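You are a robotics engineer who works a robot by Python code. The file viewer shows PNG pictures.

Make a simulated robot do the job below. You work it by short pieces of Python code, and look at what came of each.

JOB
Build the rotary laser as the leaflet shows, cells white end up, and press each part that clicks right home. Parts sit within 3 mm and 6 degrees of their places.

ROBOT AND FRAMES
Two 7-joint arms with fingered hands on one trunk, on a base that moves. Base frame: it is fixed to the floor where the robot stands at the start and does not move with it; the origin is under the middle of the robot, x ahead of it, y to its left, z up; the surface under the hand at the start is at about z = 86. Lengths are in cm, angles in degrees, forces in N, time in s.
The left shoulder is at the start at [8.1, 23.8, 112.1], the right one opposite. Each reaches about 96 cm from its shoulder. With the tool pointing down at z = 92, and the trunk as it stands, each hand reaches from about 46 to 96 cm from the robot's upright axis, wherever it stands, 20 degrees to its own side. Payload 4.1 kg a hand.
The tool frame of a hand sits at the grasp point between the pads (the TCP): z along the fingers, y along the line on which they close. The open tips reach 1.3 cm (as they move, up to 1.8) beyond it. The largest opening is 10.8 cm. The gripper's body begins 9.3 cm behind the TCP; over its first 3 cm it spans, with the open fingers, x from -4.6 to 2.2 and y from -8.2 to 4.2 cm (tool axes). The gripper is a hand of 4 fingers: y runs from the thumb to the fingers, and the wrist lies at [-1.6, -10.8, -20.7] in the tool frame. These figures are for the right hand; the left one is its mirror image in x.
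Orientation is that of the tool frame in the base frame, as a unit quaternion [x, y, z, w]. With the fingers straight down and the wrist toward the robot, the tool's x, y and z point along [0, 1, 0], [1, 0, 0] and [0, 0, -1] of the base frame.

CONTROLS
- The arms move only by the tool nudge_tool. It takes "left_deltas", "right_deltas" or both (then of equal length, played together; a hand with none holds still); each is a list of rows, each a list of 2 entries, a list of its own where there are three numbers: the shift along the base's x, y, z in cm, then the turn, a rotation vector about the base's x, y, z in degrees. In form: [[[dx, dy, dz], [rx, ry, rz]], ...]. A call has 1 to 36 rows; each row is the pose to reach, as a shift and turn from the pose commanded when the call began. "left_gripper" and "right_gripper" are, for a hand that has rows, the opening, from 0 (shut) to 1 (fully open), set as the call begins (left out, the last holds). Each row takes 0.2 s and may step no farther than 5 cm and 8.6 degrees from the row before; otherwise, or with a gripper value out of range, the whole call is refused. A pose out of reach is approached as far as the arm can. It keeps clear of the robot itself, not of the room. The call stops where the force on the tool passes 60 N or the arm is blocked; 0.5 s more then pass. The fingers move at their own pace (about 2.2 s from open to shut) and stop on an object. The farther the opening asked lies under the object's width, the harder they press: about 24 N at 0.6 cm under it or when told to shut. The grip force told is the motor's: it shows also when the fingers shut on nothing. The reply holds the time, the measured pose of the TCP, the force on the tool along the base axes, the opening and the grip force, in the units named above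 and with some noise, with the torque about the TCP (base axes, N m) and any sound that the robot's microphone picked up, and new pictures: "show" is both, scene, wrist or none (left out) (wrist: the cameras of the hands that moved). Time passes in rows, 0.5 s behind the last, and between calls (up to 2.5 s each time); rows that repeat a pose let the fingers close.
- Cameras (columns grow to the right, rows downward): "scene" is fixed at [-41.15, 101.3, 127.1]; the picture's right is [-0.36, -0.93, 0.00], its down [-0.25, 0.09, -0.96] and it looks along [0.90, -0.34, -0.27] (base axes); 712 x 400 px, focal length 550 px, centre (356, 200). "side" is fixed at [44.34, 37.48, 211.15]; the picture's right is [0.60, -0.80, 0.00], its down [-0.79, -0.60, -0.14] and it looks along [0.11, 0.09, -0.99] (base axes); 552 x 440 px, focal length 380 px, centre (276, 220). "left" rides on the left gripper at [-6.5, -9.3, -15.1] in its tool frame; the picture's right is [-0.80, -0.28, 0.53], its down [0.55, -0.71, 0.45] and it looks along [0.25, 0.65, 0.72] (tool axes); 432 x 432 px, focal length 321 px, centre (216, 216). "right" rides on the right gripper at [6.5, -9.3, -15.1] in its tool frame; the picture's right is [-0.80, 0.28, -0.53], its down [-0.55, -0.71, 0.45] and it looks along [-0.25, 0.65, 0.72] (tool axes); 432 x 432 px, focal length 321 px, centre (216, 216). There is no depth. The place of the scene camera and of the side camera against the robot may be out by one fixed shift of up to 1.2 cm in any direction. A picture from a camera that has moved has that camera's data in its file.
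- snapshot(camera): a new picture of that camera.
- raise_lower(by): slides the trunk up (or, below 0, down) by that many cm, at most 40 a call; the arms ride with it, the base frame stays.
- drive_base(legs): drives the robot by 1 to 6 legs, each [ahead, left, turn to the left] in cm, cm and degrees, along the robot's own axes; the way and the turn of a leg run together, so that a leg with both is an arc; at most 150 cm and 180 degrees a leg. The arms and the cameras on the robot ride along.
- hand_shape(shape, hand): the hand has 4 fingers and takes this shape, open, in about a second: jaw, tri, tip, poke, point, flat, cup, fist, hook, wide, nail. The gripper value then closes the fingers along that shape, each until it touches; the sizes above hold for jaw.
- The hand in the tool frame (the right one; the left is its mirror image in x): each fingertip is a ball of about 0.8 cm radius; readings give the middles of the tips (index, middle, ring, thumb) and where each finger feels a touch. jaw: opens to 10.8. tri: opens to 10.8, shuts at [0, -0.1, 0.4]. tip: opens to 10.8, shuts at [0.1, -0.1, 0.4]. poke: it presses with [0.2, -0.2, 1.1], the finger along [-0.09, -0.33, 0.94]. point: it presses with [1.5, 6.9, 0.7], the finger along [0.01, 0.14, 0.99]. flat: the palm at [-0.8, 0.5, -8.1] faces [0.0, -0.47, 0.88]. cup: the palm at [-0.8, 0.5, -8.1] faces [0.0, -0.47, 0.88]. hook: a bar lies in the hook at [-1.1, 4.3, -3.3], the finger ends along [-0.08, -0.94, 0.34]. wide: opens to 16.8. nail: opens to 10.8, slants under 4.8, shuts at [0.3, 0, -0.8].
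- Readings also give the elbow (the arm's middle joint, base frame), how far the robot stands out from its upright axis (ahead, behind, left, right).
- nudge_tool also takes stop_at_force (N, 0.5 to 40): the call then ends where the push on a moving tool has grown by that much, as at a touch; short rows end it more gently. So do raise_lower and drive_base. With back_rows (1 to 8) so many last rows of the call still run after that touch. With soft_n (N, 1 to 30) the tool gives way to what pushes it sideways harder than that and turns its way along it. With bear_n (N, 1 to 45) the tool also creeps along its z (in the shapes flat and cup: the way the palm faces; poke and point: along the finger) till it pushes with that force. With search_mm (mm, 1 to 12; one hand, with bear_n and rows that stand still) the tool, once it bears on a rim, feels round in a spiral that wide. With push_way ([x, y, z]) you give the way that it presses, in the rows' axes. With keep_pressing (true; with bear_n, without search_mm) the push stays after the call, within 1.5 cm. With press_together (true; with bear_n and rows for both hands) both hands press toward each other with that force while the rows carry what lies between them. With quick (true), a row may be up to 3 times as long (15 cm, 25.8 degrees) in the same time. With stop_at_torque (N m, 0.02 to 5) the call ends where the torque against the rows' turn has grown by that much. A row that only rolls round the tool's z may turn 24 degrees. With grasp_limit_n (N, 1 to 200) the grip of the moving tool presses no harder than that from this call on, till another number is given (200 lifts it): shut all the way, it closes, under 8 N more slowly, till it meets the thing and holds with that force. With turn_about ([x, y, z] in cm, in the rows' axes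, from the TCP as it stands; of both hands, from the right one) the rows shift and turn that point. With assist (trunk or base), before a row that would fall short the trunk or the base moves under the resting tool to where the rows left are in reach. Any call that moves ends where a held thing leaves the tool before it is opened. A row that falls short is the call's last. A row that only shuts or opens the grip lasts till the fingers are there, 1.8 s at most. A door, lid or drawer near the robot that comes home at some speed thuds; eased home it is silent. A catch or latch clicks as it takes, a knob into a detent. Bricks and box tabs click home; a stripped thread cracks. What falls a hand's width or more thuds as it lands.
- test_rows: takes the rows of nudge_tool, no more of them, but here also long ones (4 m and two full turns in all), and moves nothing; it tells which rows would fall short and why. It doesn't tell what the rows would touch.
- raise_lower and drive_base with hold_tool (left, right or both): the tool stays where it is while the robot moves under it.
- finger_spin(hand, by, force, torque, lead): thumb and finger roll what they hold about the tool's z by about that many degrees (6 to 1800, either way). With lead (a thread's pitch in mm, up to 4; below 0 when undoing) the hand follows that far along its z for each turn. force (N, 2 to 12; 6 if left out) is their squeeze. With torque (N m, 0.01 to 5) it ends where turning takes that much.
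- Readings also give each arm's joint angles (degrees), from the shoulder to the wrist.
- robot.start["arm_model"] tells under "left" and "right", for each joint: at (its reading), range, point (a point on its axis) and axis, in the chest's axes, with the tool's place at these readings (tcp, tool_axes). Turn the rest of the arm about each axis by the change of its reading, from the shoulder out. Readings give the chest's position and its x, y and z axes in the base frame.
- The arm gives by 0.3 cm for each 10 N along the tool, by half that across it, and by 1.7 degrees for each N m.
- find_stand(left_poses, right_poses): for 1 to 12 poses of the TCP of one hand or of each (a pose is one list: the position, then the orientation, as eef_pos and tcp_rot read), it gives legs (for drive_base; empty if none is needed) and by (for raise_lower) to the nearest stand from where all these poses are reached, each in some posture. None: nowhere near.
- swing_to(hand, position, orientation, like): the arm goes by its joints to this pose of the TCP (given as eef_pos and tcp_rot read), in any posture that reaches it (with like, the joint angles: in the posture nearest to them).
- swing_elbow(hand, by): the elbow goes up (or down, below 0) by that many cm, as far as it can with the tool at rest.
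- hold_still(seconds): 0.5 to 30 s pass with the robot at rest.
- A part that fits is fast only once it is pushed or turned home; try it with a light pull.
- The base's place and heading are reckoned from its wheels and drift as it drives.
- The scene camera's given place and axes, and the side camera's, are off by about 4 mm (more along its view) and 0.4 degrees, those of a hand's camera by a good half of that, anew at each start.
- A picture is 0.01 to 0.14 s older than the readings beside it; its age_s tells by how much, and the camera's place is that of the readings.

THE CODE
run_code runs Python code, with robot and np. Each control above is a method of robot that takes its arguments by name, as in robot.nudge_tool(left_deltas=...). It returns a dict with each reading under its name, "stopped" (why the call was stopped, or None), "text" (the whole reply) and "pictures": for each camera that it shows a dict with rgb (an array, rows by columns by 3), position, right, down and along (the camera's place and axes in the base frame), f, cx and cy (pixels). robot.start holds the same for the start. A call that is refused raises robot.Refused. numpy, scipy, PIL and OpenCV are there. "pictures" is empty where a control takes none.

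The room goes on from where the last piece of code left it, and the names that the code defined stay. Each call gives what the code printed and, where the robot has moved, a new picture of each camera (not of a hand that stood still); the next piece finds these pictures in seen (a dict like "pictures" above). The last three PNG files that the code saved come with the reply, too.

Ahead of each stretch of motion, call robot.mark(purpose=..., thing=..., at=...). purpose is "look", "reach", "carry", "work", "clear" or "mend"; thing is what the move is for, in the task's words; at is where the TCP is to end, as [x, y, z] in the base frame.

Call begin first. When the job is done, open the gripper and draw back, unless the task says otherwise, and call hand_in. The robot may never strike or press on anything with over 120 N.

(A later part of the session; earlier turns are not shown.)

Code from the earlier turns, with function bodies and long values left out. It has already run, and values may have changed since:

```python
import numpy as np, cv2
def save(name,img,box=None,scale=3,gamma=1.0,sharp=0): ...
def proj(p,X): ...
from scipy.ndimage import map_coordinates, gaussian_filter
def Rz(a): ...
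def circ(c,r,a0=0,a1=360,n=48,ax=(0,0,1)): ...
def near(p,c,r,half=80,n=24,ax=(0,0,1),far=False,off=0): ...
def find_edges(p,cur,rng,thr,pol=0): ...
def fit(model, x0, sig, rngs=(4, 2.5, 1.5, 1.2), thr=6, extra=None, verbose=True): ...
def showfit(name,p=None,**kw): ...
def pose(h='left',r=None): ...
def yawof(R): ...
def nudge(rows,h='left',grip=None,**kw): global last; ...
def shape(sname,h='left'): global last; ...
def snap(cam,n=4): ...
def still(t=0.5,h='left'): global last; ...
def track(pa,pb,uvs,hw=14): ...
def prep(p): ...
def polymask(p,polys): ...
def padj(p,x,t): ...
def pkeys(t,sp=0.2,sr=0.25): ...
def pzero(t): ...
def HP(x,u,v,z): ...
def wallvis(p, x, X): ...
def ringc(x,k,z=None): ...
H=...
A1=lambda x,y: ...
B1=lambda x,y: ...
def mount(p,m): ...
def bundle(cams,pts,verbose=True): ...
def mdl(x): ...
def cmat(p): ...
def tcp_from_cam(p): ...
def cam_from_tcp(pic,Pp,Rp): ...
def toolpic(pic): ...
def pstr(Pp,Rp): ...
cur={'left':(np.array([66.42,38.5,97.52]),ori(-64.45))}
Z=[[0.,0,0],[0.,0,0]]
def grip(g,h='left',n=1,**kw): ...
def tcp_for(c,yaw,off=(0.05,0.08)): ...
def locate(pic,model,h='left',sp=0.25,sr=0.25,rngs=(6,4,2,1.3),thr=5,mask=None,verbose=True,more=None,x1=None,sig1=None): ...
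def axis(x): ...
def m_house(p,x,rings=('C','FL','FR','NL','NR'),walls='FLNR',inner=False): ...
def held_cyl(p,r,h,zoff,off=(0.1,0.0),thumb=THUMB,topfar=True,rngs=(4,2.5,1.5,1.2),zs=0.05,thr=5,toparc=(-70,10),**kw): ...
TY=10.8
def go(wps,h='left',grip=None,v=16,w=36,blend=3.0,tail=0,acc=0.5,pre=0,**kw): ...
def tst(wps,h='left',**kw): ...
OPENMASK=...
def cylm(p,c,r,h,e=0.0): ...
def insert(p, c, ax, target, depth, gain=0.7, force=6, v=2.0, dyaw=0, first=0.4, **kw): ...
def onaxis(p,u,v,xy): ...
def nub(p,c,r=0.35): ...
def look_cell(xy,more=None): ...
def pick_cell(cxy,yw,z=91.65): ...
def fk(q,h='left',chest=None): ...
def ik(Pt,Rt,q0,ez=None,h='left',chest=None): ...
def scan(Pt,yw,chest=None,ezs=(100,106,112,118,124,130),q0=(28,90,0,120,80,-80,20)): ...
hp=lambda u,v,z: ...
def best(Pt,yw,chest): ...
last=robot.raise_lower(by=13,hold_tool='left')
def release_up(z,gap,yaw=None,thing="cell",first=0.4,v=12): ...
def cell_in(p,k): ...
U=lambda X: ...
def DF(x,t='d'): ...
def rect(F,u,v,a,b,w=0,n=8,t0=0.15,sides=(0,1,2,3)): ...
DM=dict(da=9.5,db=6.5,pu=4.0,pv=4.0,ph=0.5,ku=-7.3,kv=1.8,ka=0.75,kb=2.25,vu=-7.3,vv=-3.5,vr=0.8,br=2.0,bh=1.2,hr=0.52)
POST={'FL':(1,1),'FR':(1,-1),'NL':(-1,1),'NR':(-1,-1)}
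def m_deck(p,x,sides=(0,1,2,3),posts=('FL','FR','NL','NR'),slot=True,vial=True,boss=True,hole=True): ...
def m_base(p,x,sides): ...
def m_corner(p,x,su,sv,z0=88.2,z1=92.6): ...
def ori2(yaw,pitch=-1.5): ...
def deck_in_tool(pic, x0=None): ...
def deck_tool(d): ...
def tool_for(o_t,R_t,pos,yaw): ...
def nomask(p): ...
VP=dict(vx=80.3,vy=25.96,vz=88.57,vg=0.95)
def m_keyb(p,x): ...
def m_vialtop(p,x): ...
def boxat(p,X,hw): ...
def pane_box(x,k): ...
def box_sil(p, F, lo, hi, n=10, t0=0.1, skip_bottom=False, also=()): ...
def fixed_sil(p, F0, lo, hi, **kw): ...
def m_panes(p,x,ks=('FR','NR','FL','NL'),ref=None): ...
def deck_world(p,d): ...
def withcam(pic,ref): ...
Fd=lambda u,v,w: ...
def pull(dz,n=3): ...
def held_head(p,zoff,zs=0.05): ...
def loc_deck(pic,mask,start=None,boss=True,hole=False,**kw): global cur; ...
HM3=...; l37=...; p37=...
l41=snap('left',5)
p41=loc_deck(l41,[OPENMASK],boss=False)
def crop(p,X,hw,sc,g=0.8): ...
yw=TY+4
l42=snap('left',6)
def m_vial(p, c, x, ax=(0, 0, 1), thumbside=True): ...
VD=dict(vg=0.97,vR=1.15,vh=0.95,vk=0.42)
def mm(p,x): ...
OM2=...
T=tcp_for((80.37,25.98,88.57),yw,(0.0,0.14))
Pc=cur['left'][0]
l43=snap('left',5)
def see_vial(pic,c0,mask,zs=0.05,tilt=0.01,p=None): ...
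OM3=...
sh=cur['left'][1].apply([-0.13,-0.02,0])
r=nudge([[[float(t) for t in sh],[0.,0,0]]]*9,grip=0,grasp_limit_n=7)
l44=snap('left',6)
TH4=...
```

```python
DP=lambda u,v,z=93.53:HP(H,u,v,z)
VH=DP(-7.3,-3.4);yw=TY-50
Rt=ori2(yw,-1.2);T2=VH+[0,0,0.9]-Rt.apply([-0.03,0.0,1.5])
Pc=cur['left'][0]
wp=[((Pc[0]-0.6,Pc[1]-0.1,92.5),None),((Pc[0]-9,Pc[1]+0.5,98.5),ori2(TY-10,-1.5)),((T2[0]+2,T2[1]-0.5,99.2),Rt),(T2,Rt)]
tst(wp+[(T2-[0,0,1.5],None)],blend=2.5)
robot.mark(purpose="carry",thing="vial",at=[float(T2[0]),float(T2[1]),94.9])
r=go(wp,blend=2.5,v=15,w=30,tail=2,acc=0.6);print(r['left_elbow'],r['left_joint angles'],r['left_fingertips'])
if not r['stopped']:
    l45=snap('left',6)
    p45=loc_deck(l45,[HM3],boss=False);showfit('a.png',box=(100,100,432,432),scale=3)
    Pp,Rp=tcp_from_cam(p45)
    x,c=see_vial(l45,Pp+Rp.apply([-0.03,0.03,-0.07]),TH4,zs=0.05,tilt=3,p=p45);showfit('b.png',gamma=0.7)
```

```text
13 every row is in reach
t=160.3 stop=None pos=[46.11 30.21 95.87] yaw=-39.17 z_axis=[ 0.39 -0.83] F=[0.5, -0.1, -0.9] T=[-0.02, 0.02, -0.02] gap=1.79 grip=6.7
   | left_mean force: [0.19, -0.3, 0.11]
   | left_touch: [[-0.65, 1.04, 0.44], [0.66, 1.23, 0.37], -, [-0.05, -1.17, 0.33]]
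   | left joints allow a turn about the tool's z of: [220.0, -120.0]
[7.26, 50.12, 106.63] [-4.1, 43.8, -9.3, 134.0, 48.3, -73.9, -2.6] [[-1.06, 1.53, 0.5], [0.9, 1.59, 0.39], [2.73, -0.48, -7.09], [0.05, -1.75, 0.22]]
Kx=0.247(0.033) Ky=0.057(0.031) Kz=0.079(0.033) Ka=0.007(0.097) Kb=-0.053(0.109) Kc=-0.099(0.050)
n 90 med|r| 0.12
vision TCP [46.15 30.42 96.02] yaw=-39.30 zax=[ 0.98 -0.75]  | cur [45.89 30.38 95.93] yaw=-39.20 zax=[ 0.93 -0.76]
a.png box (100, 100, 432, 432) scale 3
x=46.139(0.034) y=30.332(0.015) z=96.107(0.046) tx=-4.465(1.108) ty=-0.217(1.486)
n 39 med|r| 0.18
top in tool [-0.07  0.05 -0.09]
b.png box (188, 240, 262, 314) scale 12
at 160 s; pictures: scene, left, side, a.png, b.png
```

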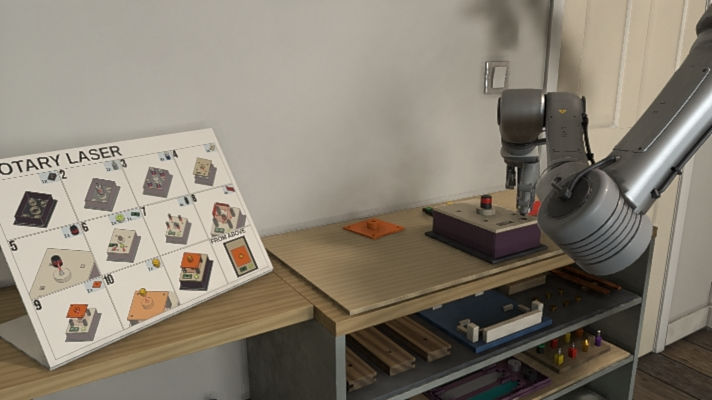

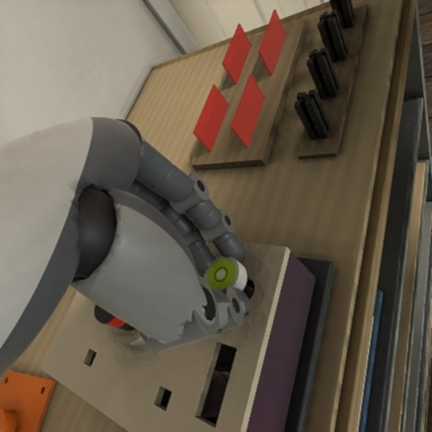

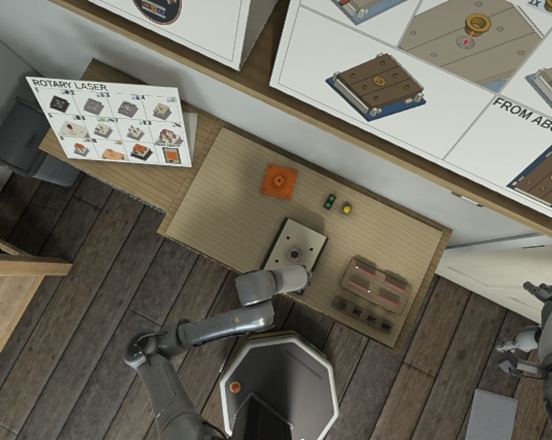

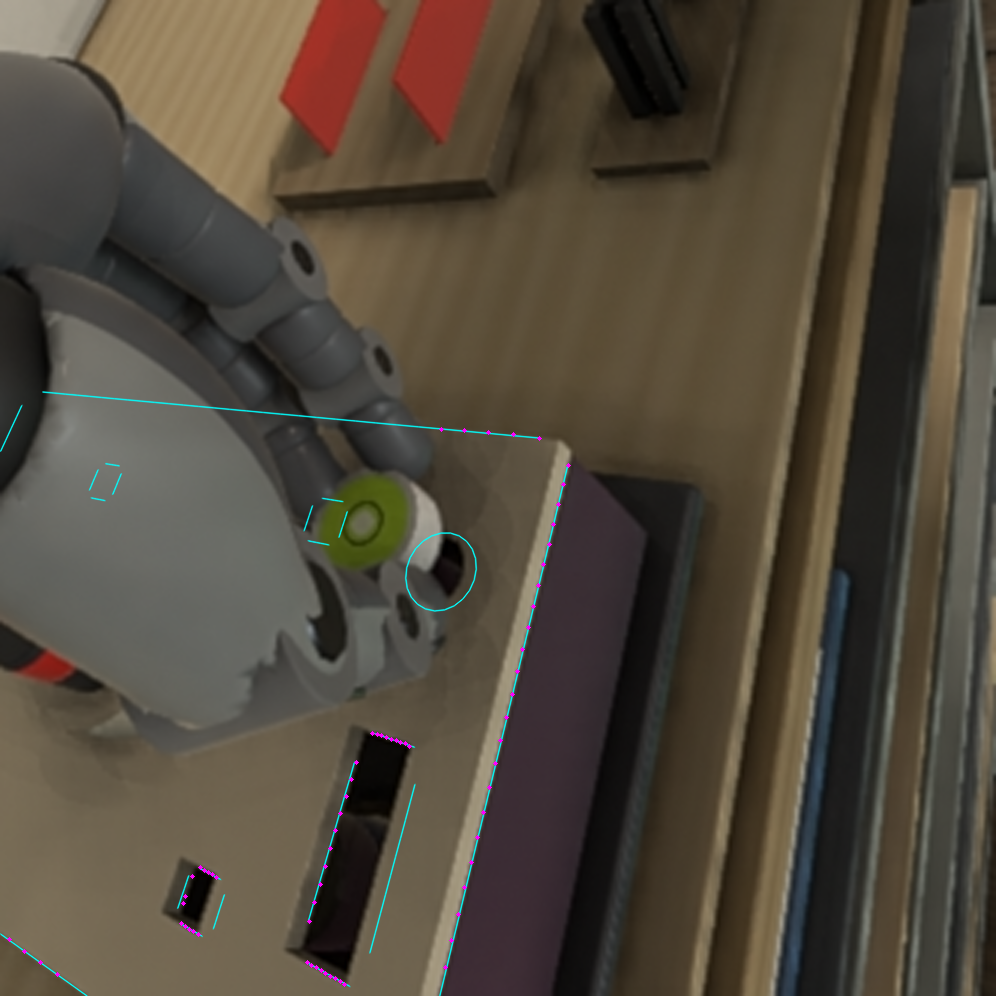

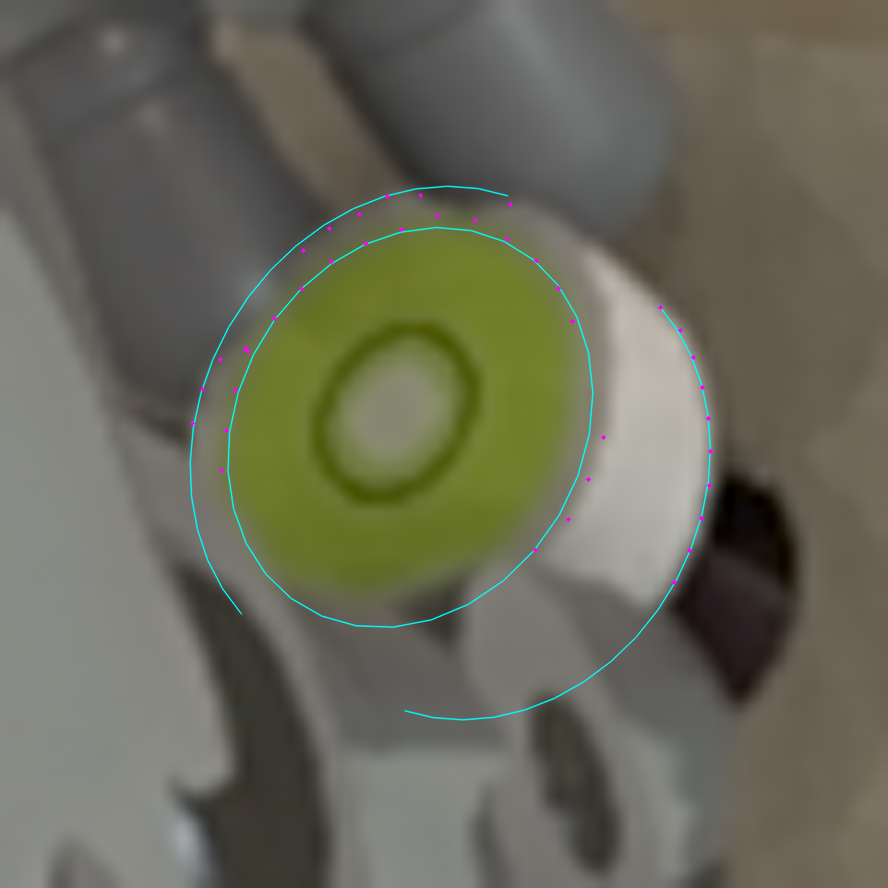

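```python
_fe=find_edges
def find_edges(p,cur_,rng,thr,pol=0):
    if pol!=2: return _fe(p,cur_,rng,thr,pol)
    uv=proj(p,cur_);t=np.gradient(uv,axis=0);t/=np.linalg.norm(t,axis=1)[:,None]+1e-9
    n=np.c_[t[:,1],-t[:,0]];ss=np.arange(-rng-1.5,rng+1.51,0.125)
    Q=uv[:,None]+n[:,None]*ss[None,:,None];Y=p['_g']@[0.3,0.59,0.11]
    prof=map_coordinates(Y,[Q[...,1]-0.5,Q[...,0]-0.5],order=3,mode='nearest')
    g=(prof[:,24:]+prof[:,:-24])/2-prof[:,12:-12];sm=ss[12:-12];k=g.argmax(1);i=np.arange(len(uv))
    return uv+n*sm[k][:,None],n,g[i,k]>2
TH=0.6
def m_deck2(p,ref,posts=('FL','FR','NL','NR'),slot=True,vial=True,sides=(0,1,2,3),boss=False):
    F=lambda u,v,w=0:DP(u,v,93.53+w);c=Rz(-TY)@(ref['position']-F(0,0));out=[]
    def rc(u,v,a,b,hole,n,t0,sides=(0,1,2,3)):
        beyond=[c[0]>u+a,c[1]>v+b,c[0]<u-a,c[1]<v-b]
        for i in sides:
            low=(not beyond[i]) if hole else beyond[i]
            out.extend(rect(F,u,v,a,b,-TH if low else 0,n,t0,(i,)))
    rc(0,0,9.5,6.5,False,30,0.04,sides)
    for k in posts: rc(POST[k][0]*4,POST[k][1]*4,DM['ph'],DM['ph'],True,6,0.3)
    if slot: rc(-7.3,2.0,DM['ka'],DM['kb'],True,10,0.25)
    if vial: out+=[near(ref,F(-7.3,-3.4),DM['vr'],55,12),near(ref,F(-7.3,-3.4,-TH),DM['vr'],55,12,far=True)]
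    if boss: out+=[near(ref,F(0,0),2.0,60,12)]
    return [(p,q) for q in out]
def loc_deck(pic,mask,start=None,more=None,sr=0.12,**kw):
    keep=cur['left']
    if start is not None: cur['left']=start
    ref=cam_from_tcp(pic,*cur['left'])
    p,x=locate(pic,lambda p,x:m_deck2(p,ref,**kw)+(more(p) if more else []),sp=0.2,sr=sr,mask=mask,rngs=(5,3,1.5,1.2),thr=4)
    cur['left']=keep;return p
# check of the thickness on two earlier pictures
for pic,pp in((l37,p37),(l41,p41)): loc_deck(pic,[HM3 if pic is l37 else OPENMASK],tcp_from_cam(pp))
HM4=[(0,130),(140,115),(205,175),(246,245),(249,285),(243,292),(252,305),(245,328),(150,355),(0,380)]
p45=loc_deck(l45,[HM4]);showfit('a.png',box=(60,220,340,432),scale=4.5)
def see_vial2(q,c0,zs,tilt,fitr=False):
    q=dict(q);polymask(q,[TH4])
    def m(x):
        c=np.array([x['x'],x['y'],x['z']]);ax=axis(x)
        return [(q,circ(c+ax*0.02,x['vk'],n=24,ax=ax),2),(q,near(q,c-ax*x['vh'],VD['vR'],75,20,ax))]
    sg=dict(x=.4,y=.4,z=zs,tx=tilt,ty=tilt)
    if fitr: sg.update(vk=.1,vh=.1)
    x=fit(m,dict(x=c0[0],y=c0[1],z=c0[2],tx=0,ty=0,vk=VD['vk'],vh=VD['vh']),sg,rngs=(2.2,1.6,1.2),thr=3)
    c=np.array([x['x'],x['y'],x['z']]);Pp,Rp=tcp_from_cam(q);print('top in tool',Rp.inv().apply(c-Pp));return x,c
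q43=cam_from_tcp(l43,np.array([80.23,25.94,88.57]),ori2(14.8,-1.8))
x,c=see_vial2(q43,(80.34,25.81,88.65),0.005,0.01,True);VD.update(vk=x['vk'],vh=x['vh'])
Pp,Rp=tcp_from_cam(p45);x,c=see_vial2(p45,Pp+Rp.apply([-0.03,0.03,-0.08]),0.03,4);showfit('b.png',gamma=0.7)
cb=c-axis(x)*1.58;print(VH-cb)
```

```text
Kx=-0.001(0.027) Ky=0.017(0.027) Kz=-0.011(0.021) Ka=-0.050(0.076) Kb=-0.002(0.078) Kc=-0.010(0.029)
n 195 med|r| 0.15
vision TCP [52.4  35.08 98.24] yaw=-58.04 zax=[-0.01 -0.26]  | cur [52.4  35.08 98.25] yaw=-58.03 zax=[-0.02 -0.21]
Kx=0.005(0.030) Ky=-0.003(0.032) Kz=0.004(0.021) Ka=0.018(0.080) Kb=0.020(0.079) Kc=-0.023(0.030)
n 219 med|r| 0.16
vision TCP [ 52.49  35.14 100.24] yaw=-55.32 zax=[0. 0.]  | cur [ 52.49  35.14 100.25] yaw=-55.30 zax=[ 0.02 -0.02]
Kx=0.038(0.032) Ky=0.036(0.032) Kz=0.098(0.034) Ka=-0.162(0.090) Kb=0.204(0.105) Kc=0.050(0.046)
n 115 med|r| 0.15
vision TCP [45.88 30.38 95.99] yaw=-39.14 zax=[ 0.73 -0.92]  | cur [45.89 30.38 95.93] yaw=-39.20 zax=[ 0.93 -0.76]
a.png box (60, 220, 340, 432) scale 4.5
x=80.371(0.008) y=25.836(0.008) z=88.650(0.005) tx=-0.000(0.010) ty=0.000(0.010) vk=0.404(0.005) vh=0.869(0.021)
n 34 med|r| 0.06
top in tool [-0.14  0.11 -0.08]
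x=45.931(0.023) y=30.277(0.008) z=96.082(0.029) tx=1.230(1.408) ty=-1.157(1.536)
n 35 med|r| 0.07
top in tool [-0.05  0.11 -0.09]
b.png box (199, 250, 261, 314) scale 12
[-0.    0.03 -0.97]
at 160 s; pictures: a.png, b.png
```

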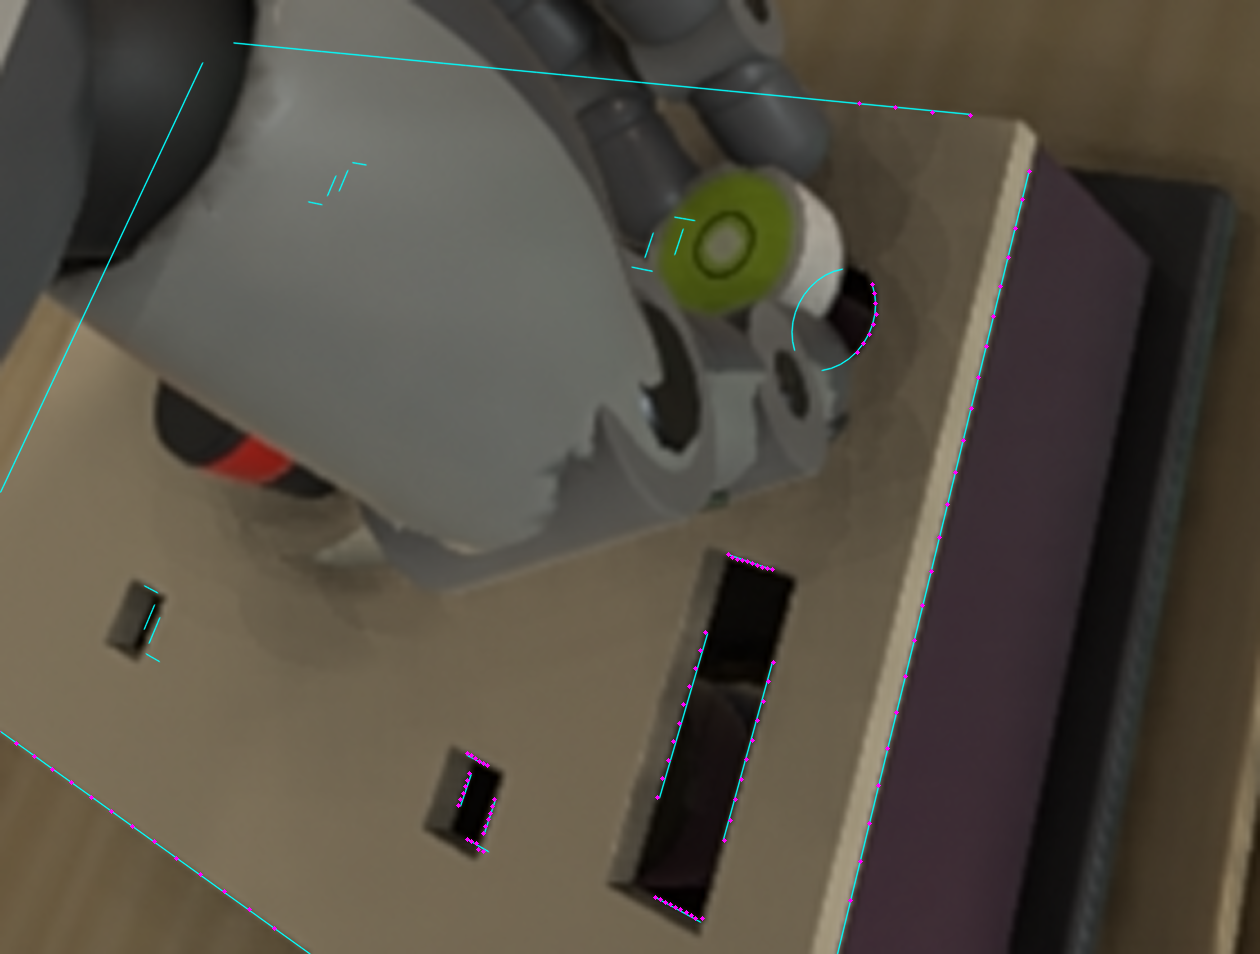

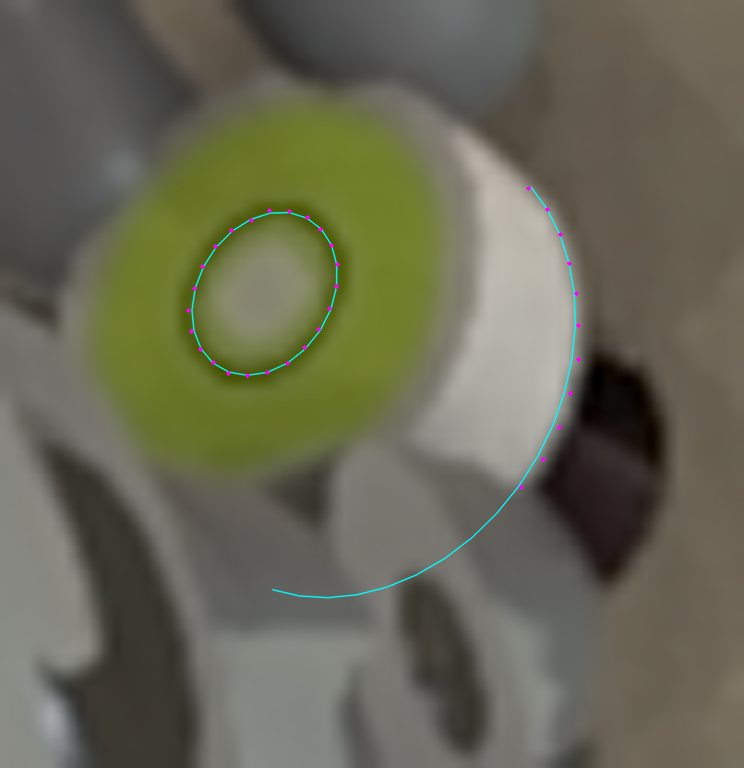

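```python
r=insert(p45,cb,axis(x),VH,1.45,gain=0.0,force=4,v=1.2,first=0.2)
cur['left']=(cur['left'][0]+[-0.2,0.15,0.12],cur['left'][1])
l46=snap('left',6);p46=loc_deck(l46,[HM3],vial=False)
Pp,Rp=tcp_from_cam(p46);x,c=see_vial2(p46,Pp+Rp.apply([-0.05,0.11,-0.09]),0.05,4);showfit('b.png',box=(195,240,275,320),scale=11,gamma=0.7)
cb=c-axis(x)*1.58;print(VH-cb)
```

```text
t=162.2 stop=stopped in row 7 (left hand): the force on the tool changed by as much as was asked; the commanded pose now lies on the row's line, as far along as the tool got pos=[46.02 30.26 94.9 ] yaw=-39.17 z_axis=[ 0.39 -0.83] F=[-1.4, 1.4, 0.7] T=[0.02, 0.01, 0.0] gap=1.75 grip=7.0
   | left_touch: [[-0.72, 1.01, 0.42], [0.59, 1.16, 0.38], -, [-0.06, -1.2, 0.3]]
   | left joints allow a turn about the tool's z of: [220.0, -120.0]
   | stopped in row 7 (left hand): the force on the tool changed by as much as was asked; the commanded pose now lies on the row's line, as far along as the tool got
Kx=0.063(0.029) Ky=-0.093(0.031) Kz=0.037(0.033) Ka=-0.079(0.092) Kb=0.100(0.102) Kc=0.110(0.044)
n 103 med|r| 0.13
vision TCP [45.86 30.32 95.04] yaw=-39.06 zax=[ 0.29 -0.91]  | cur [45.82 30.41 95.02] yaw=-39.17 zax=[ 0.39 -0.83]
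x=45.842(0.033) y=30.271(0.008) z=95.164(0.045) tx=1.470(1.453) ty=0.896(1.515)
n 35 med|r| 0.08
top in tool [-0.05  0.02 -0.12]
b.png box (195, 240, 275, 320) scale 11
[ 0.09  0.09 -0.05]
at 162 s; pictures: scene, left, side, b.png
```

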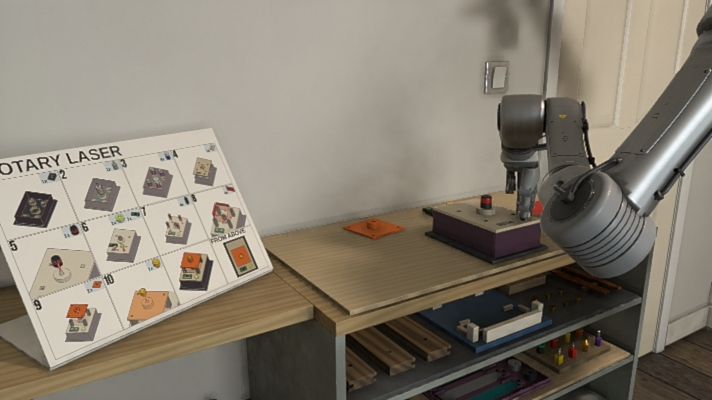

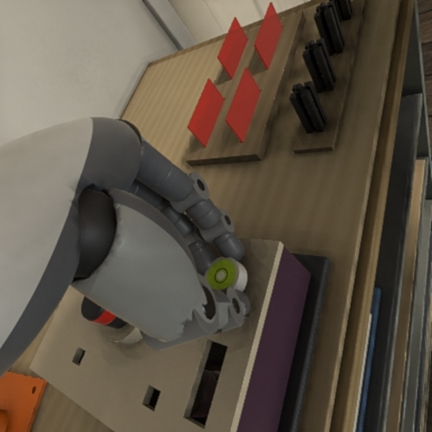

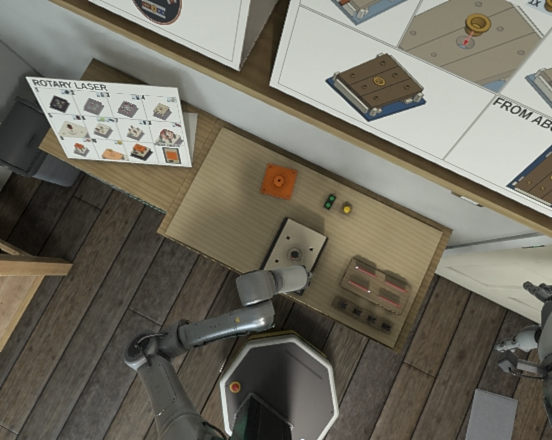

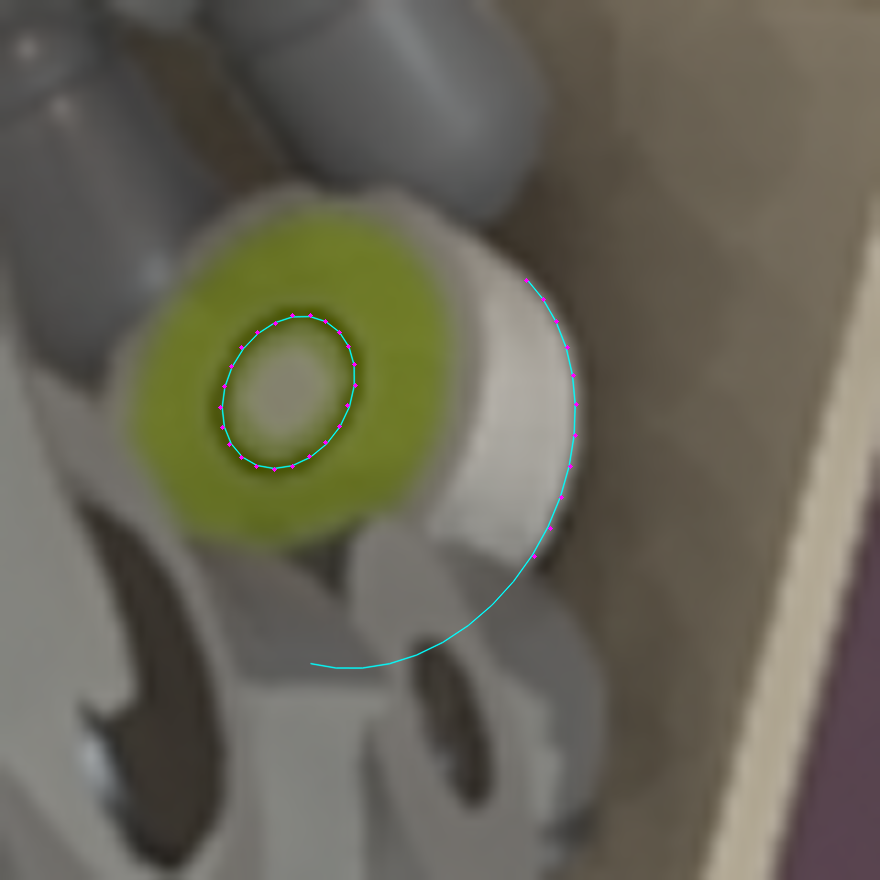

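```python
still(0.8)
z0=pose()[0]
r=nudge([Z]*6,bear_n=3,soft_n=1)
cur['left']=(tcp_from_cam(p46)[0]+pose()[0]-z0,pose()[1])
l47=snap('left',6);p47=loc_deck(l47,[HM3],vial=False)
Pp,Rp=tcp_from_cam(p47);x,c=see_vial2(p47,Pp+Rp.apply([-0.05,0.05,-0.1]),0.05,4);showfit('b.png',box=(195,240,275,320),scale=11,gamma=0.7)
cb=c-axis(x)*1.58;print(VH-cb)
```

```text
t=163.0 stop=None pos=[46.01 30.27 94.91] yaw=-39.17 z_axis=[ 0.39 -0.83] F=[-1.2, 0.6, 0.2] T=[-0.02, 0.02, -0.02] gap=1.69 grip=7.3
   | left_mean force: [-1.17, 0.61, 0.78]
   | left_touch: [[-0.7, 1.02, 0.31], [0.62, 1.03, 0.43], -, [0.06, -1.06, 0.32]]
t=164.4 stop=None pos=[45.92 30.23 94.9 ] yaw=-39.17 z_axis=[ 0.39 -0.83] F=[-0.8, -0.1, 2.4] T=[0.01, 0.02, 0.03] gap=1.76 grip=7.2
   | left_mean force: [-1.02, -0.11, 1.42]
   | left_touch: [[-0.7, 1.0, 0.4], [0.63, 1.15, 0.37], -, [-0.02, -1.11, 0.24]]
   | left joints allow a turn about the tool's z of: [220.0, -120.0]
Kx=0.073(0.029) Ky=0.077(0.030) Kz=-0.043(0.033) Ka=-0.057(0.090) Kb=0.088(0.101) Kc=0.085(0.043)
n 105 med|r| 0.08
vision TCP [45.82 30.36 94.97] yaw=-39.09 zax=[ 0.31 -0.88]  | cur [45.77 30.28 95.03] yaw=-39.17 zax=[ 0.39 -0.83]
x=45.823(0.034) y=30.295(0.008) z=95.110(0.046) tx=0.944(1.474) ty=1.358(1.508)
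n 35 med|r| 0.08
top in tool [-0.05  0.04 -0.14]
b.png box (195, 240, 275, 320) scale 11
[ 0.1   0.08 -0.  ]
at 164 s; pictures: scene, side, b.png
```

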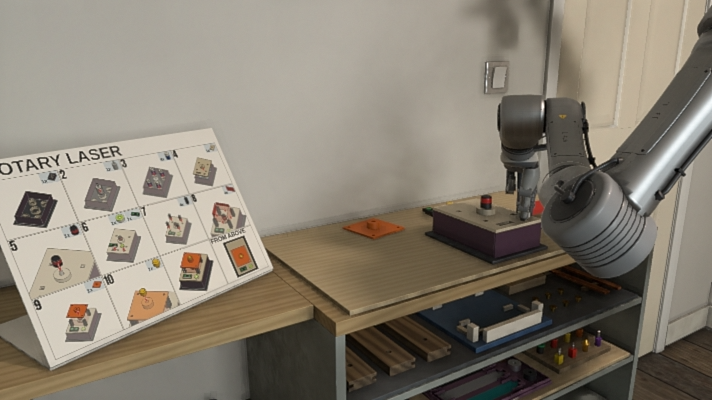

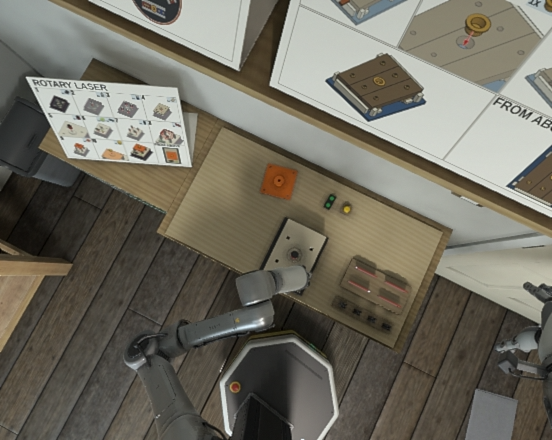

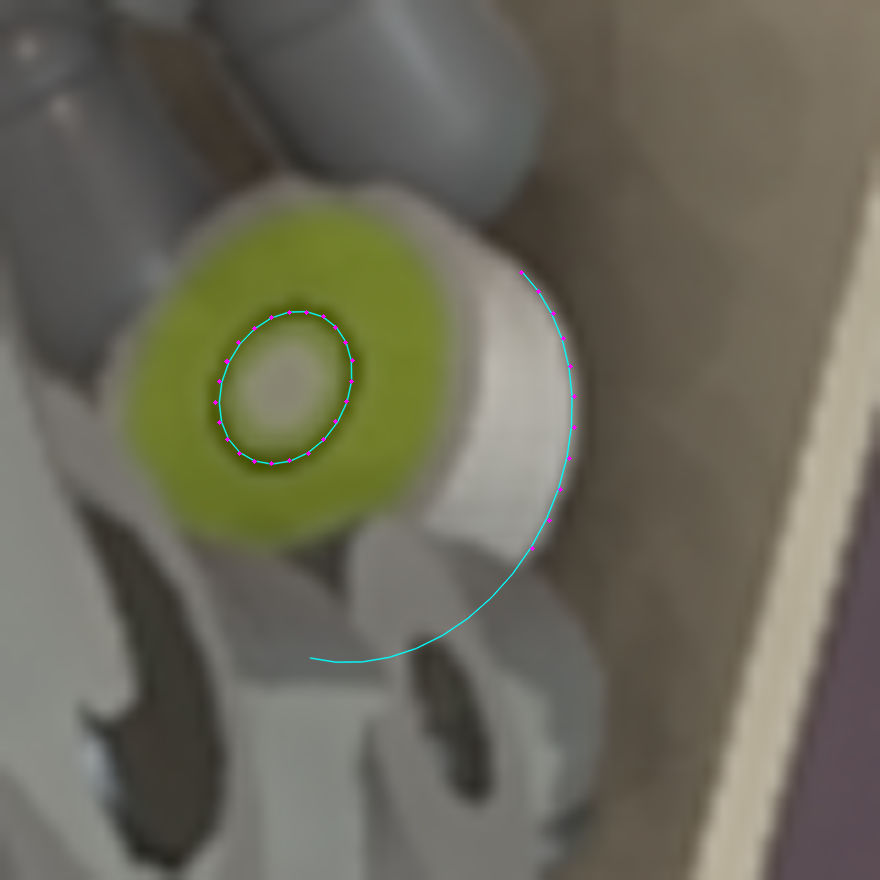

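```python
def slide(dxy,n=4,hold=3,bear=2.5,**kw):
    rows=[[[float(dxy[0]*min(1,(i+1)/n)),float(dxy[1]*min(1,(i+1)/n)),0.],[0.,0,0]] for i in range(n+hold)]
    z0=pose()[0][2];r=nudge(rows,bear_n=bear,**kw);cur['left']=(cur['left'][0]+[dxy[0],dxy[1],pose()[0][2]-z0],cur['left'][1]);return r
cur['left']=(tcp_from_cam(p47)[0],cur['left'][1])
r=slide((0.08,0.11))
l48=snap('left',6);p48=loc_deck(l48,[HM3],vial=False)
Pp,Rp=tcp_from_cam(p48);x,c=see_vial2(p48,Pp+Rp.apply([-0.05,0.05,-0.13]),0.03,4);showfit('b.png',box=(195,240,275,320),scale=11,gamma=0.7)
cb=c-axis(x)*1.58;print(VH-cb)
```

```text
t=166.1 stop=None pos=[45.96 30.24 94.93] yaw=-39.17 z_axis=[ 0.39 -0.83] F=[-1.6, -0.7, 2.0] T=[0.02, 0.01, -0.03] gap=1.76 grip=6.8
   | left_mean force: [-2.13, -0.49, 2.99]
   | left_touch: [[-0.73, 1.0, 0.38], [0.6, 1.1, 0.39], -, [-0.02, -1.11, 0.29]]
   | left joints allow a turn about the tool's z of: [220.0, -120.0]
Kx=-0.022(0.029) Ky=-0.094(0.031) Kz=0.025(0.033) Ka=-0.092(0.092) Kb=0.106(0.102) Kc=0.089(0.043)
n 102 med|r| 0.09
vision TCP [45.86 30.37 95.01] yaw=-39.08 zax=[ 0.29 -0.92]  | cur [45.9  30.47 95.  ] yaw=-39.17 zax=[ 0.39 -0.83]
x=45.842(0.022) y=30.305(0.008) z=95.150(0.029) tx=1.849(1.430) ty=1.382(1.469)
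n 35 med|r| 0.07
top in tool [-0.06  0.03 -0.14]
b.png box (195, 240, 275, 320) scale 11
[ 0.1   0.07 -0.04]
at 166 s; pictures: scene, side, b.png
```

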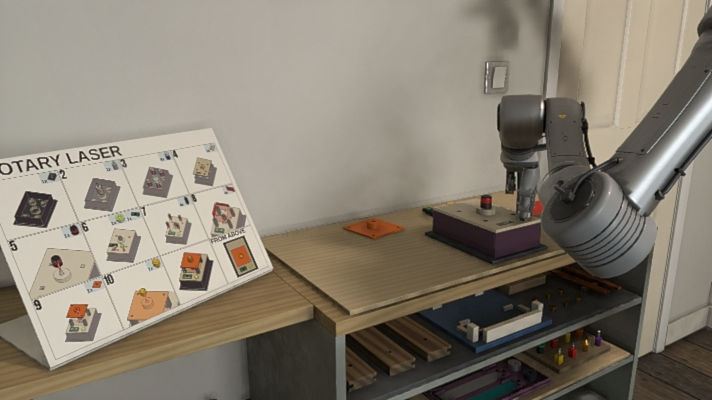

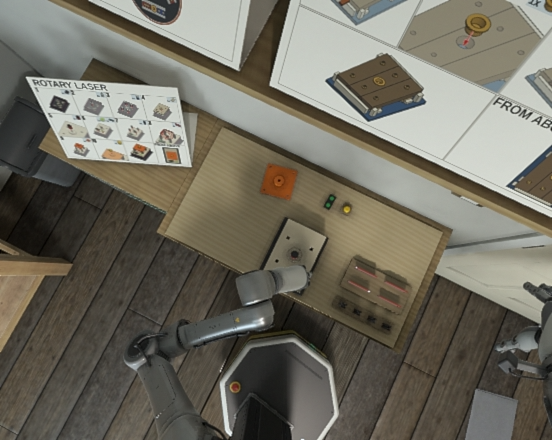

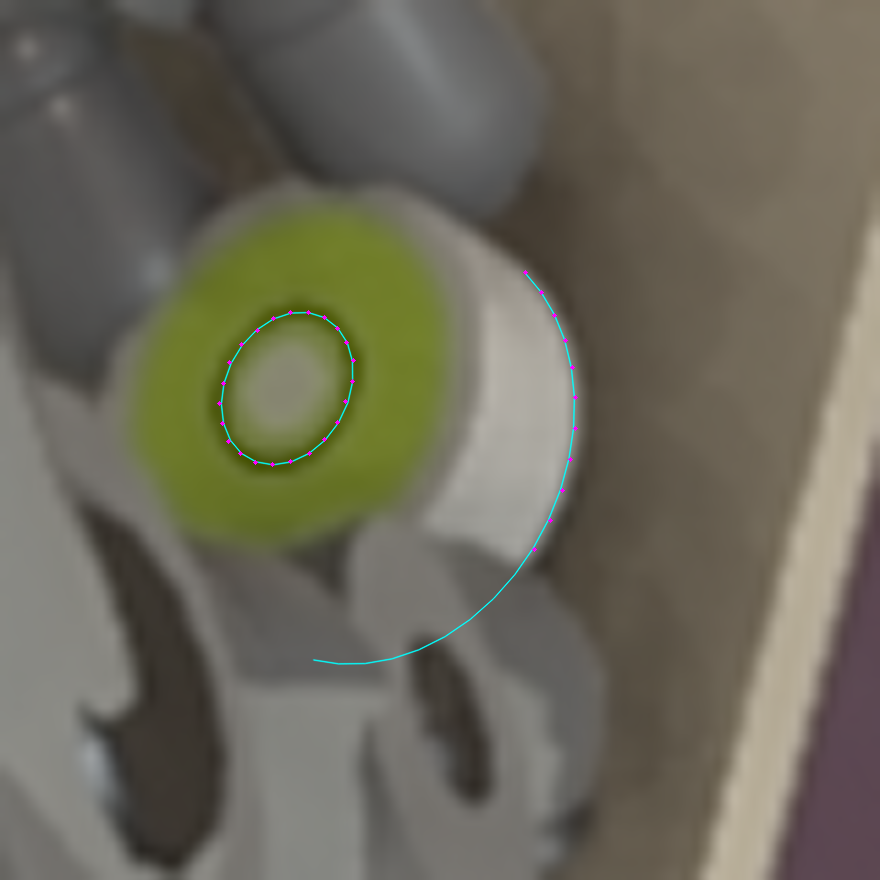

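```python
r=slide((-0.14,-0.04),n=2,hold=5,bear=7);print(r['left_fingertips'])
cur['left']=(tcp_from_cam(p48)[0]-[0.03,0,0.1],cur['left'][1])
l49=snap('left',6);p49=loc_deck(l49,[HM3],vial=False)
Pp,Rp=tcp_from_cam(p49);x,c=see_vial2(p49,Pp+Rp.apply([-0.05,0.05,-0.13]),0.1,4);showfit('b.png',box=(195,240,275,320),scale=11,gamma=0.7)
print('top on the hole axis',onaxis(p49,*proj(p49,c),VH),'before',onaxis(p48,*proj(p48,[45.842,30.305,95.15]),VH))
```

```text
t=167.6 stop=None pos=[45.99 30.35 94.8 ] yaw=-39.17 z_axis=[ 0.34 -0.72] F=[-0.5, -0.2, 6.8] T=[0.05, 0.11, 0.01] gap=1.81 grip=6.9
   | left_mean force: [-0.96, 0.06, 6.25]
   | left_touch: [[-0.59, 1.06, 0.42], [0.53, 1.18, 0.38], -, [-0.19, -1.66, 0.75]]
   | left joints allow a turn about the tool's z of: [220.0, -120.0]
[[-0.91, 1.54, 0.38], [0.9, 1.59, 0.39], [2.73, -0.48, -7.09], [0.0, -1.73, 0.29]]
Kx=-0.032(0.029) Ky=0.040(0.031) Kz=0.012(0.035) Ka=-0.013(0.092) Kb=0.112(0.103) Kc=0.090(0.045)
n 103 med|r| 0.13
vision TCP [45.77 30.42 94.9 ] yaw=-39.08 zax=[ 0.28 -0.84]  | cur [45.83 30.37 94.91] yaw=-39.17 zax=[ 0.39 -0.83]
x=45.740(0.050) y=30.357(0.010) z=95.103(0.068) tx=2.330(1.379) ty=0.469(1.541)
n 35 med|r| 0.07
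top in tool [-0.07  0.02 -0.21]
b.png box (195, 240, 275, 320) scale 11
top on the hole axis (np.float64(94.9023606406202), np.float64(0.002854060869631788)) before (np.float64(95.08761128010892), np.float64(0.03682027178818001))
at 168 s; pictures: scene, side, b.png
```

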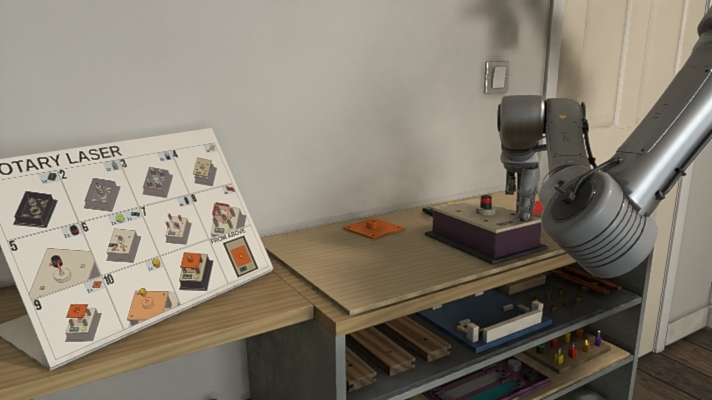

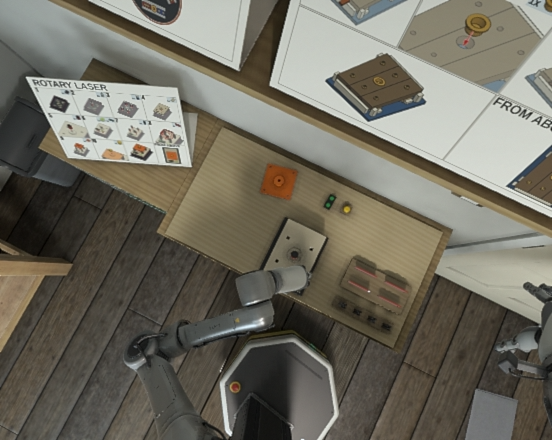

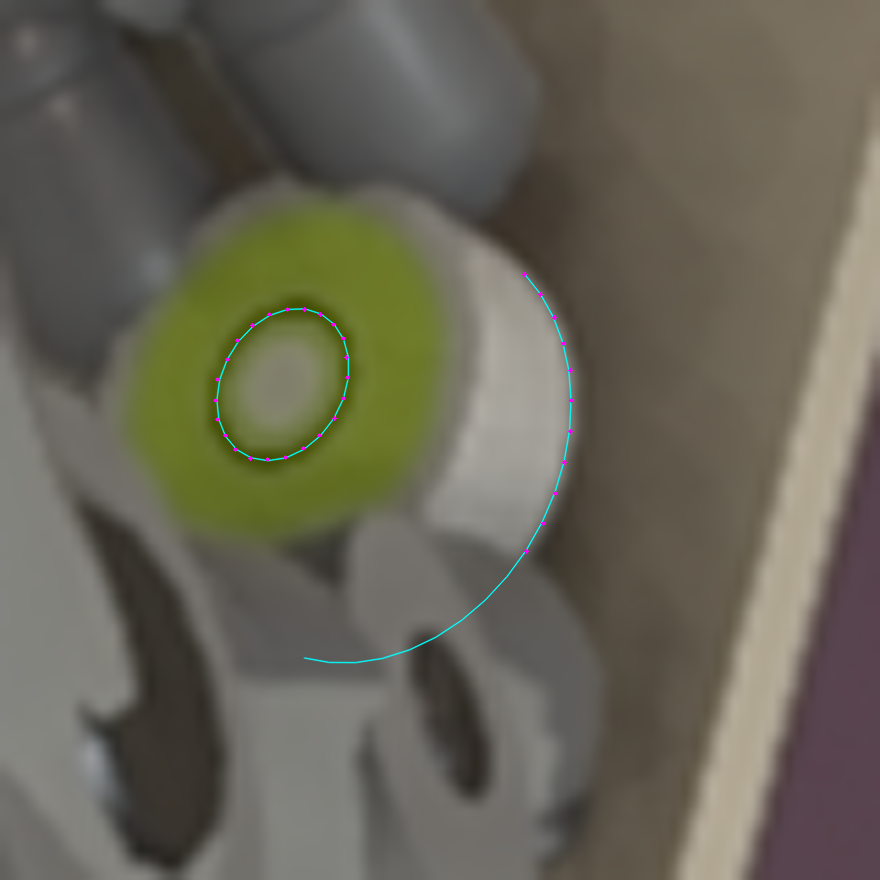

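```python
import inspect
Pv,Rv=tcp_from_cam(p49);print(pstr(Pv,Rv))
cur['left']=(Pv-[0,0,0.3],cur['left'][1])
Pc,Rc=cur['left']
robot.mark(purpose="clear",thing="vial",at=[float(Pc[0]),float(Pc[1]),97.4])
rows=[[[0.,0,0.1],[0.,0,0]],[[0.,0,0.2],[0.,0,0]],[[0.,0,0.4],[0.,0,0]],[[0.,0,1.0],[0.,0,0]],[[0.,0,2.0],[0.,0,0]],[[0.,0,float(97.4-Pc[2])],[0.,0,0]]]
r=nudge(rows,'left',3.4);cur['left']=(np.array([Pc[0],Pc[1],97.4]),Rc)
l50=snap('left',4);save('a.png',l50['rgb'],scale=2.5)
print(r['left_fingertips'])
```

```text
[45.77 30.42 94.9 ] yaw=-39.08 zax=[ 0.28 -0.84]
t=169.1 stop=None pos=[45.87 30.33 97.25] yaw=-39.07 z_axis=[ 0.34 -0.72] F=[0.4, -0.6, -0.3] T=[0.01, 0.01, 0.02] gap=3.42 grip=0.0
   | left joints allow a turn about the tool's z of: [220.0, -110.0]
[[-0.99, 2.39, 0.41], [0.89, 2.5, 0.45], [2.71, -0.73, -6.06], [0.27, -2.45, 0.41]]
at 169 s; pictures: scene, left, side, a.png
```

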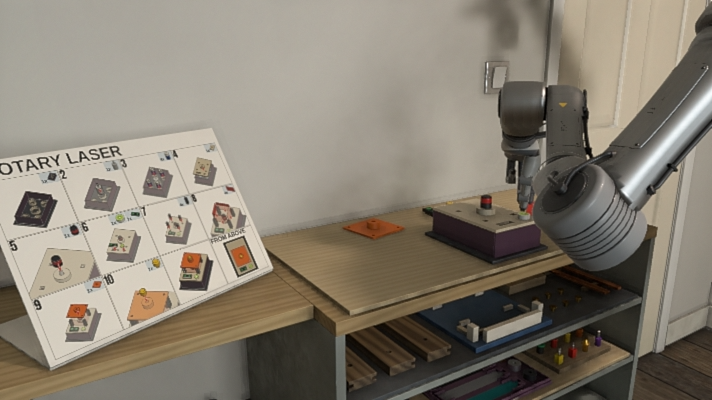

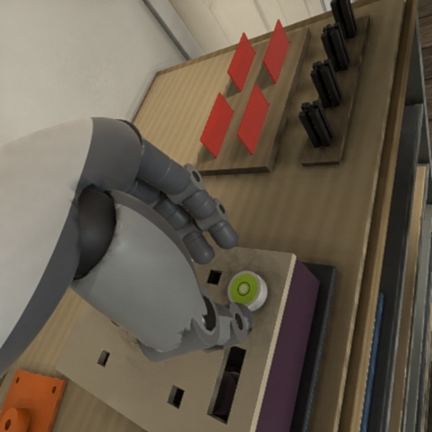

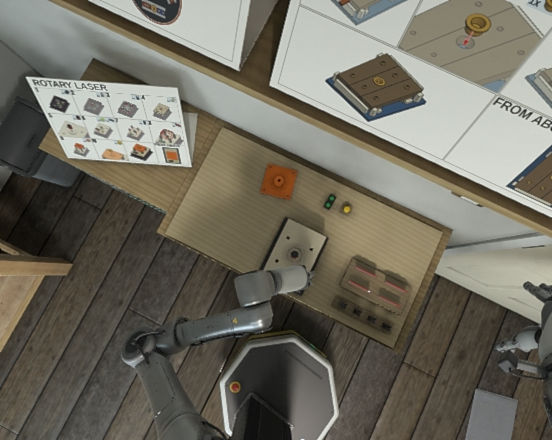

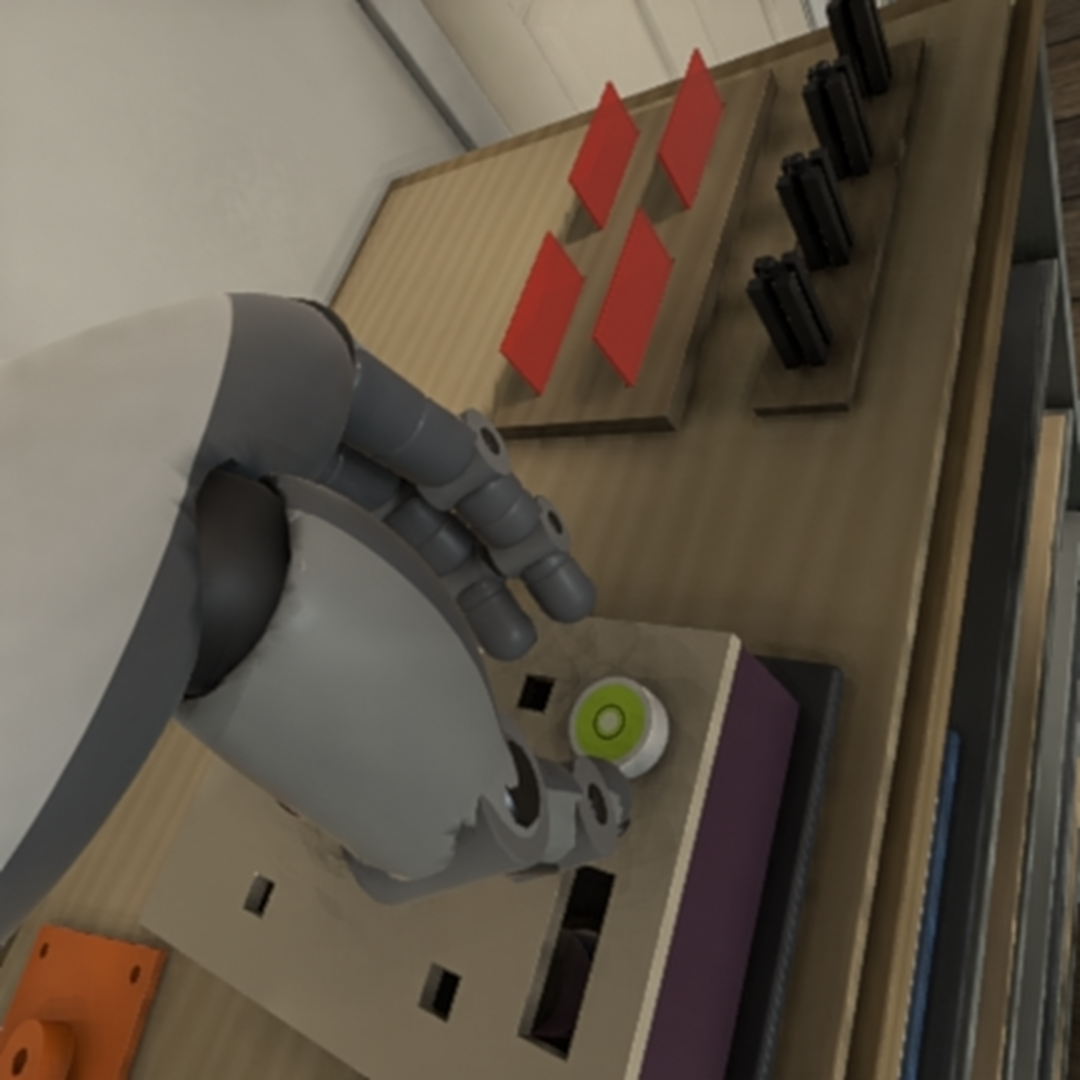

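```python
OM4=[(0,118),(95,115),(135,122),(146,138),(200,162),(238,228),(240,248),(222,256),(208,268),(200,268),(208,292),(232,298),(254,305),(254,335),(240,348),(150,365),(135,350),(70,292),(0,375)]
p50=loc_deck(l50,[OM4],posts=('FL','NR','NL'),vial=False,sides=(1,2,3))
showfit('a.png',box=(40,230,330,432),scale=4)
TH4s=TH4;TH4=OM4
x,c=see_vial2(p50,np.array([VH[0],VH[1],94.8]),0.4,2)
showfit('b.png',box=(215,255,285,325),scale=12)
print(c,VH)
uv=proj(p50,c[None])[0];print(uv,onaxis(p50,uv[0],uv[1],VH))
```

```text
Kx=-0.003(0.023) Ky=0.016(0.033) Kz=-0.060(0.030) Ka=-0.024(0.083) Kb=0.069(0.077) Kc=0.150(0.038)
n 145 med|r| 0.08
vision TCP [45.75 30.46 97.33] yaw=-39.02 zax=[ 0.33 -0.85]  | cur [45.77 30.42 97.4 ] yaw=-39.17 zax=[ 0.39 -0.83]
a.png box (40, 230, 330, 432) scale 4
x=45.684(0.062) y=30.363(0.011) z=94.877(0.102) tx=0.339(1.234) ty=-0.126(1.249)
n 39 med|r| 0.05
top in tool [-0.1  -0.02  2.45]
b.png box (215, 255, 285, 325) scale 12
[45.68 30.36 94.88] [45.89 30.34 93.53]
[243.85 288.84] (np.float64(94.5517042669492), np.float64(0.0026508436842289933))
at 169 s; pictures: a.png, b.png
```

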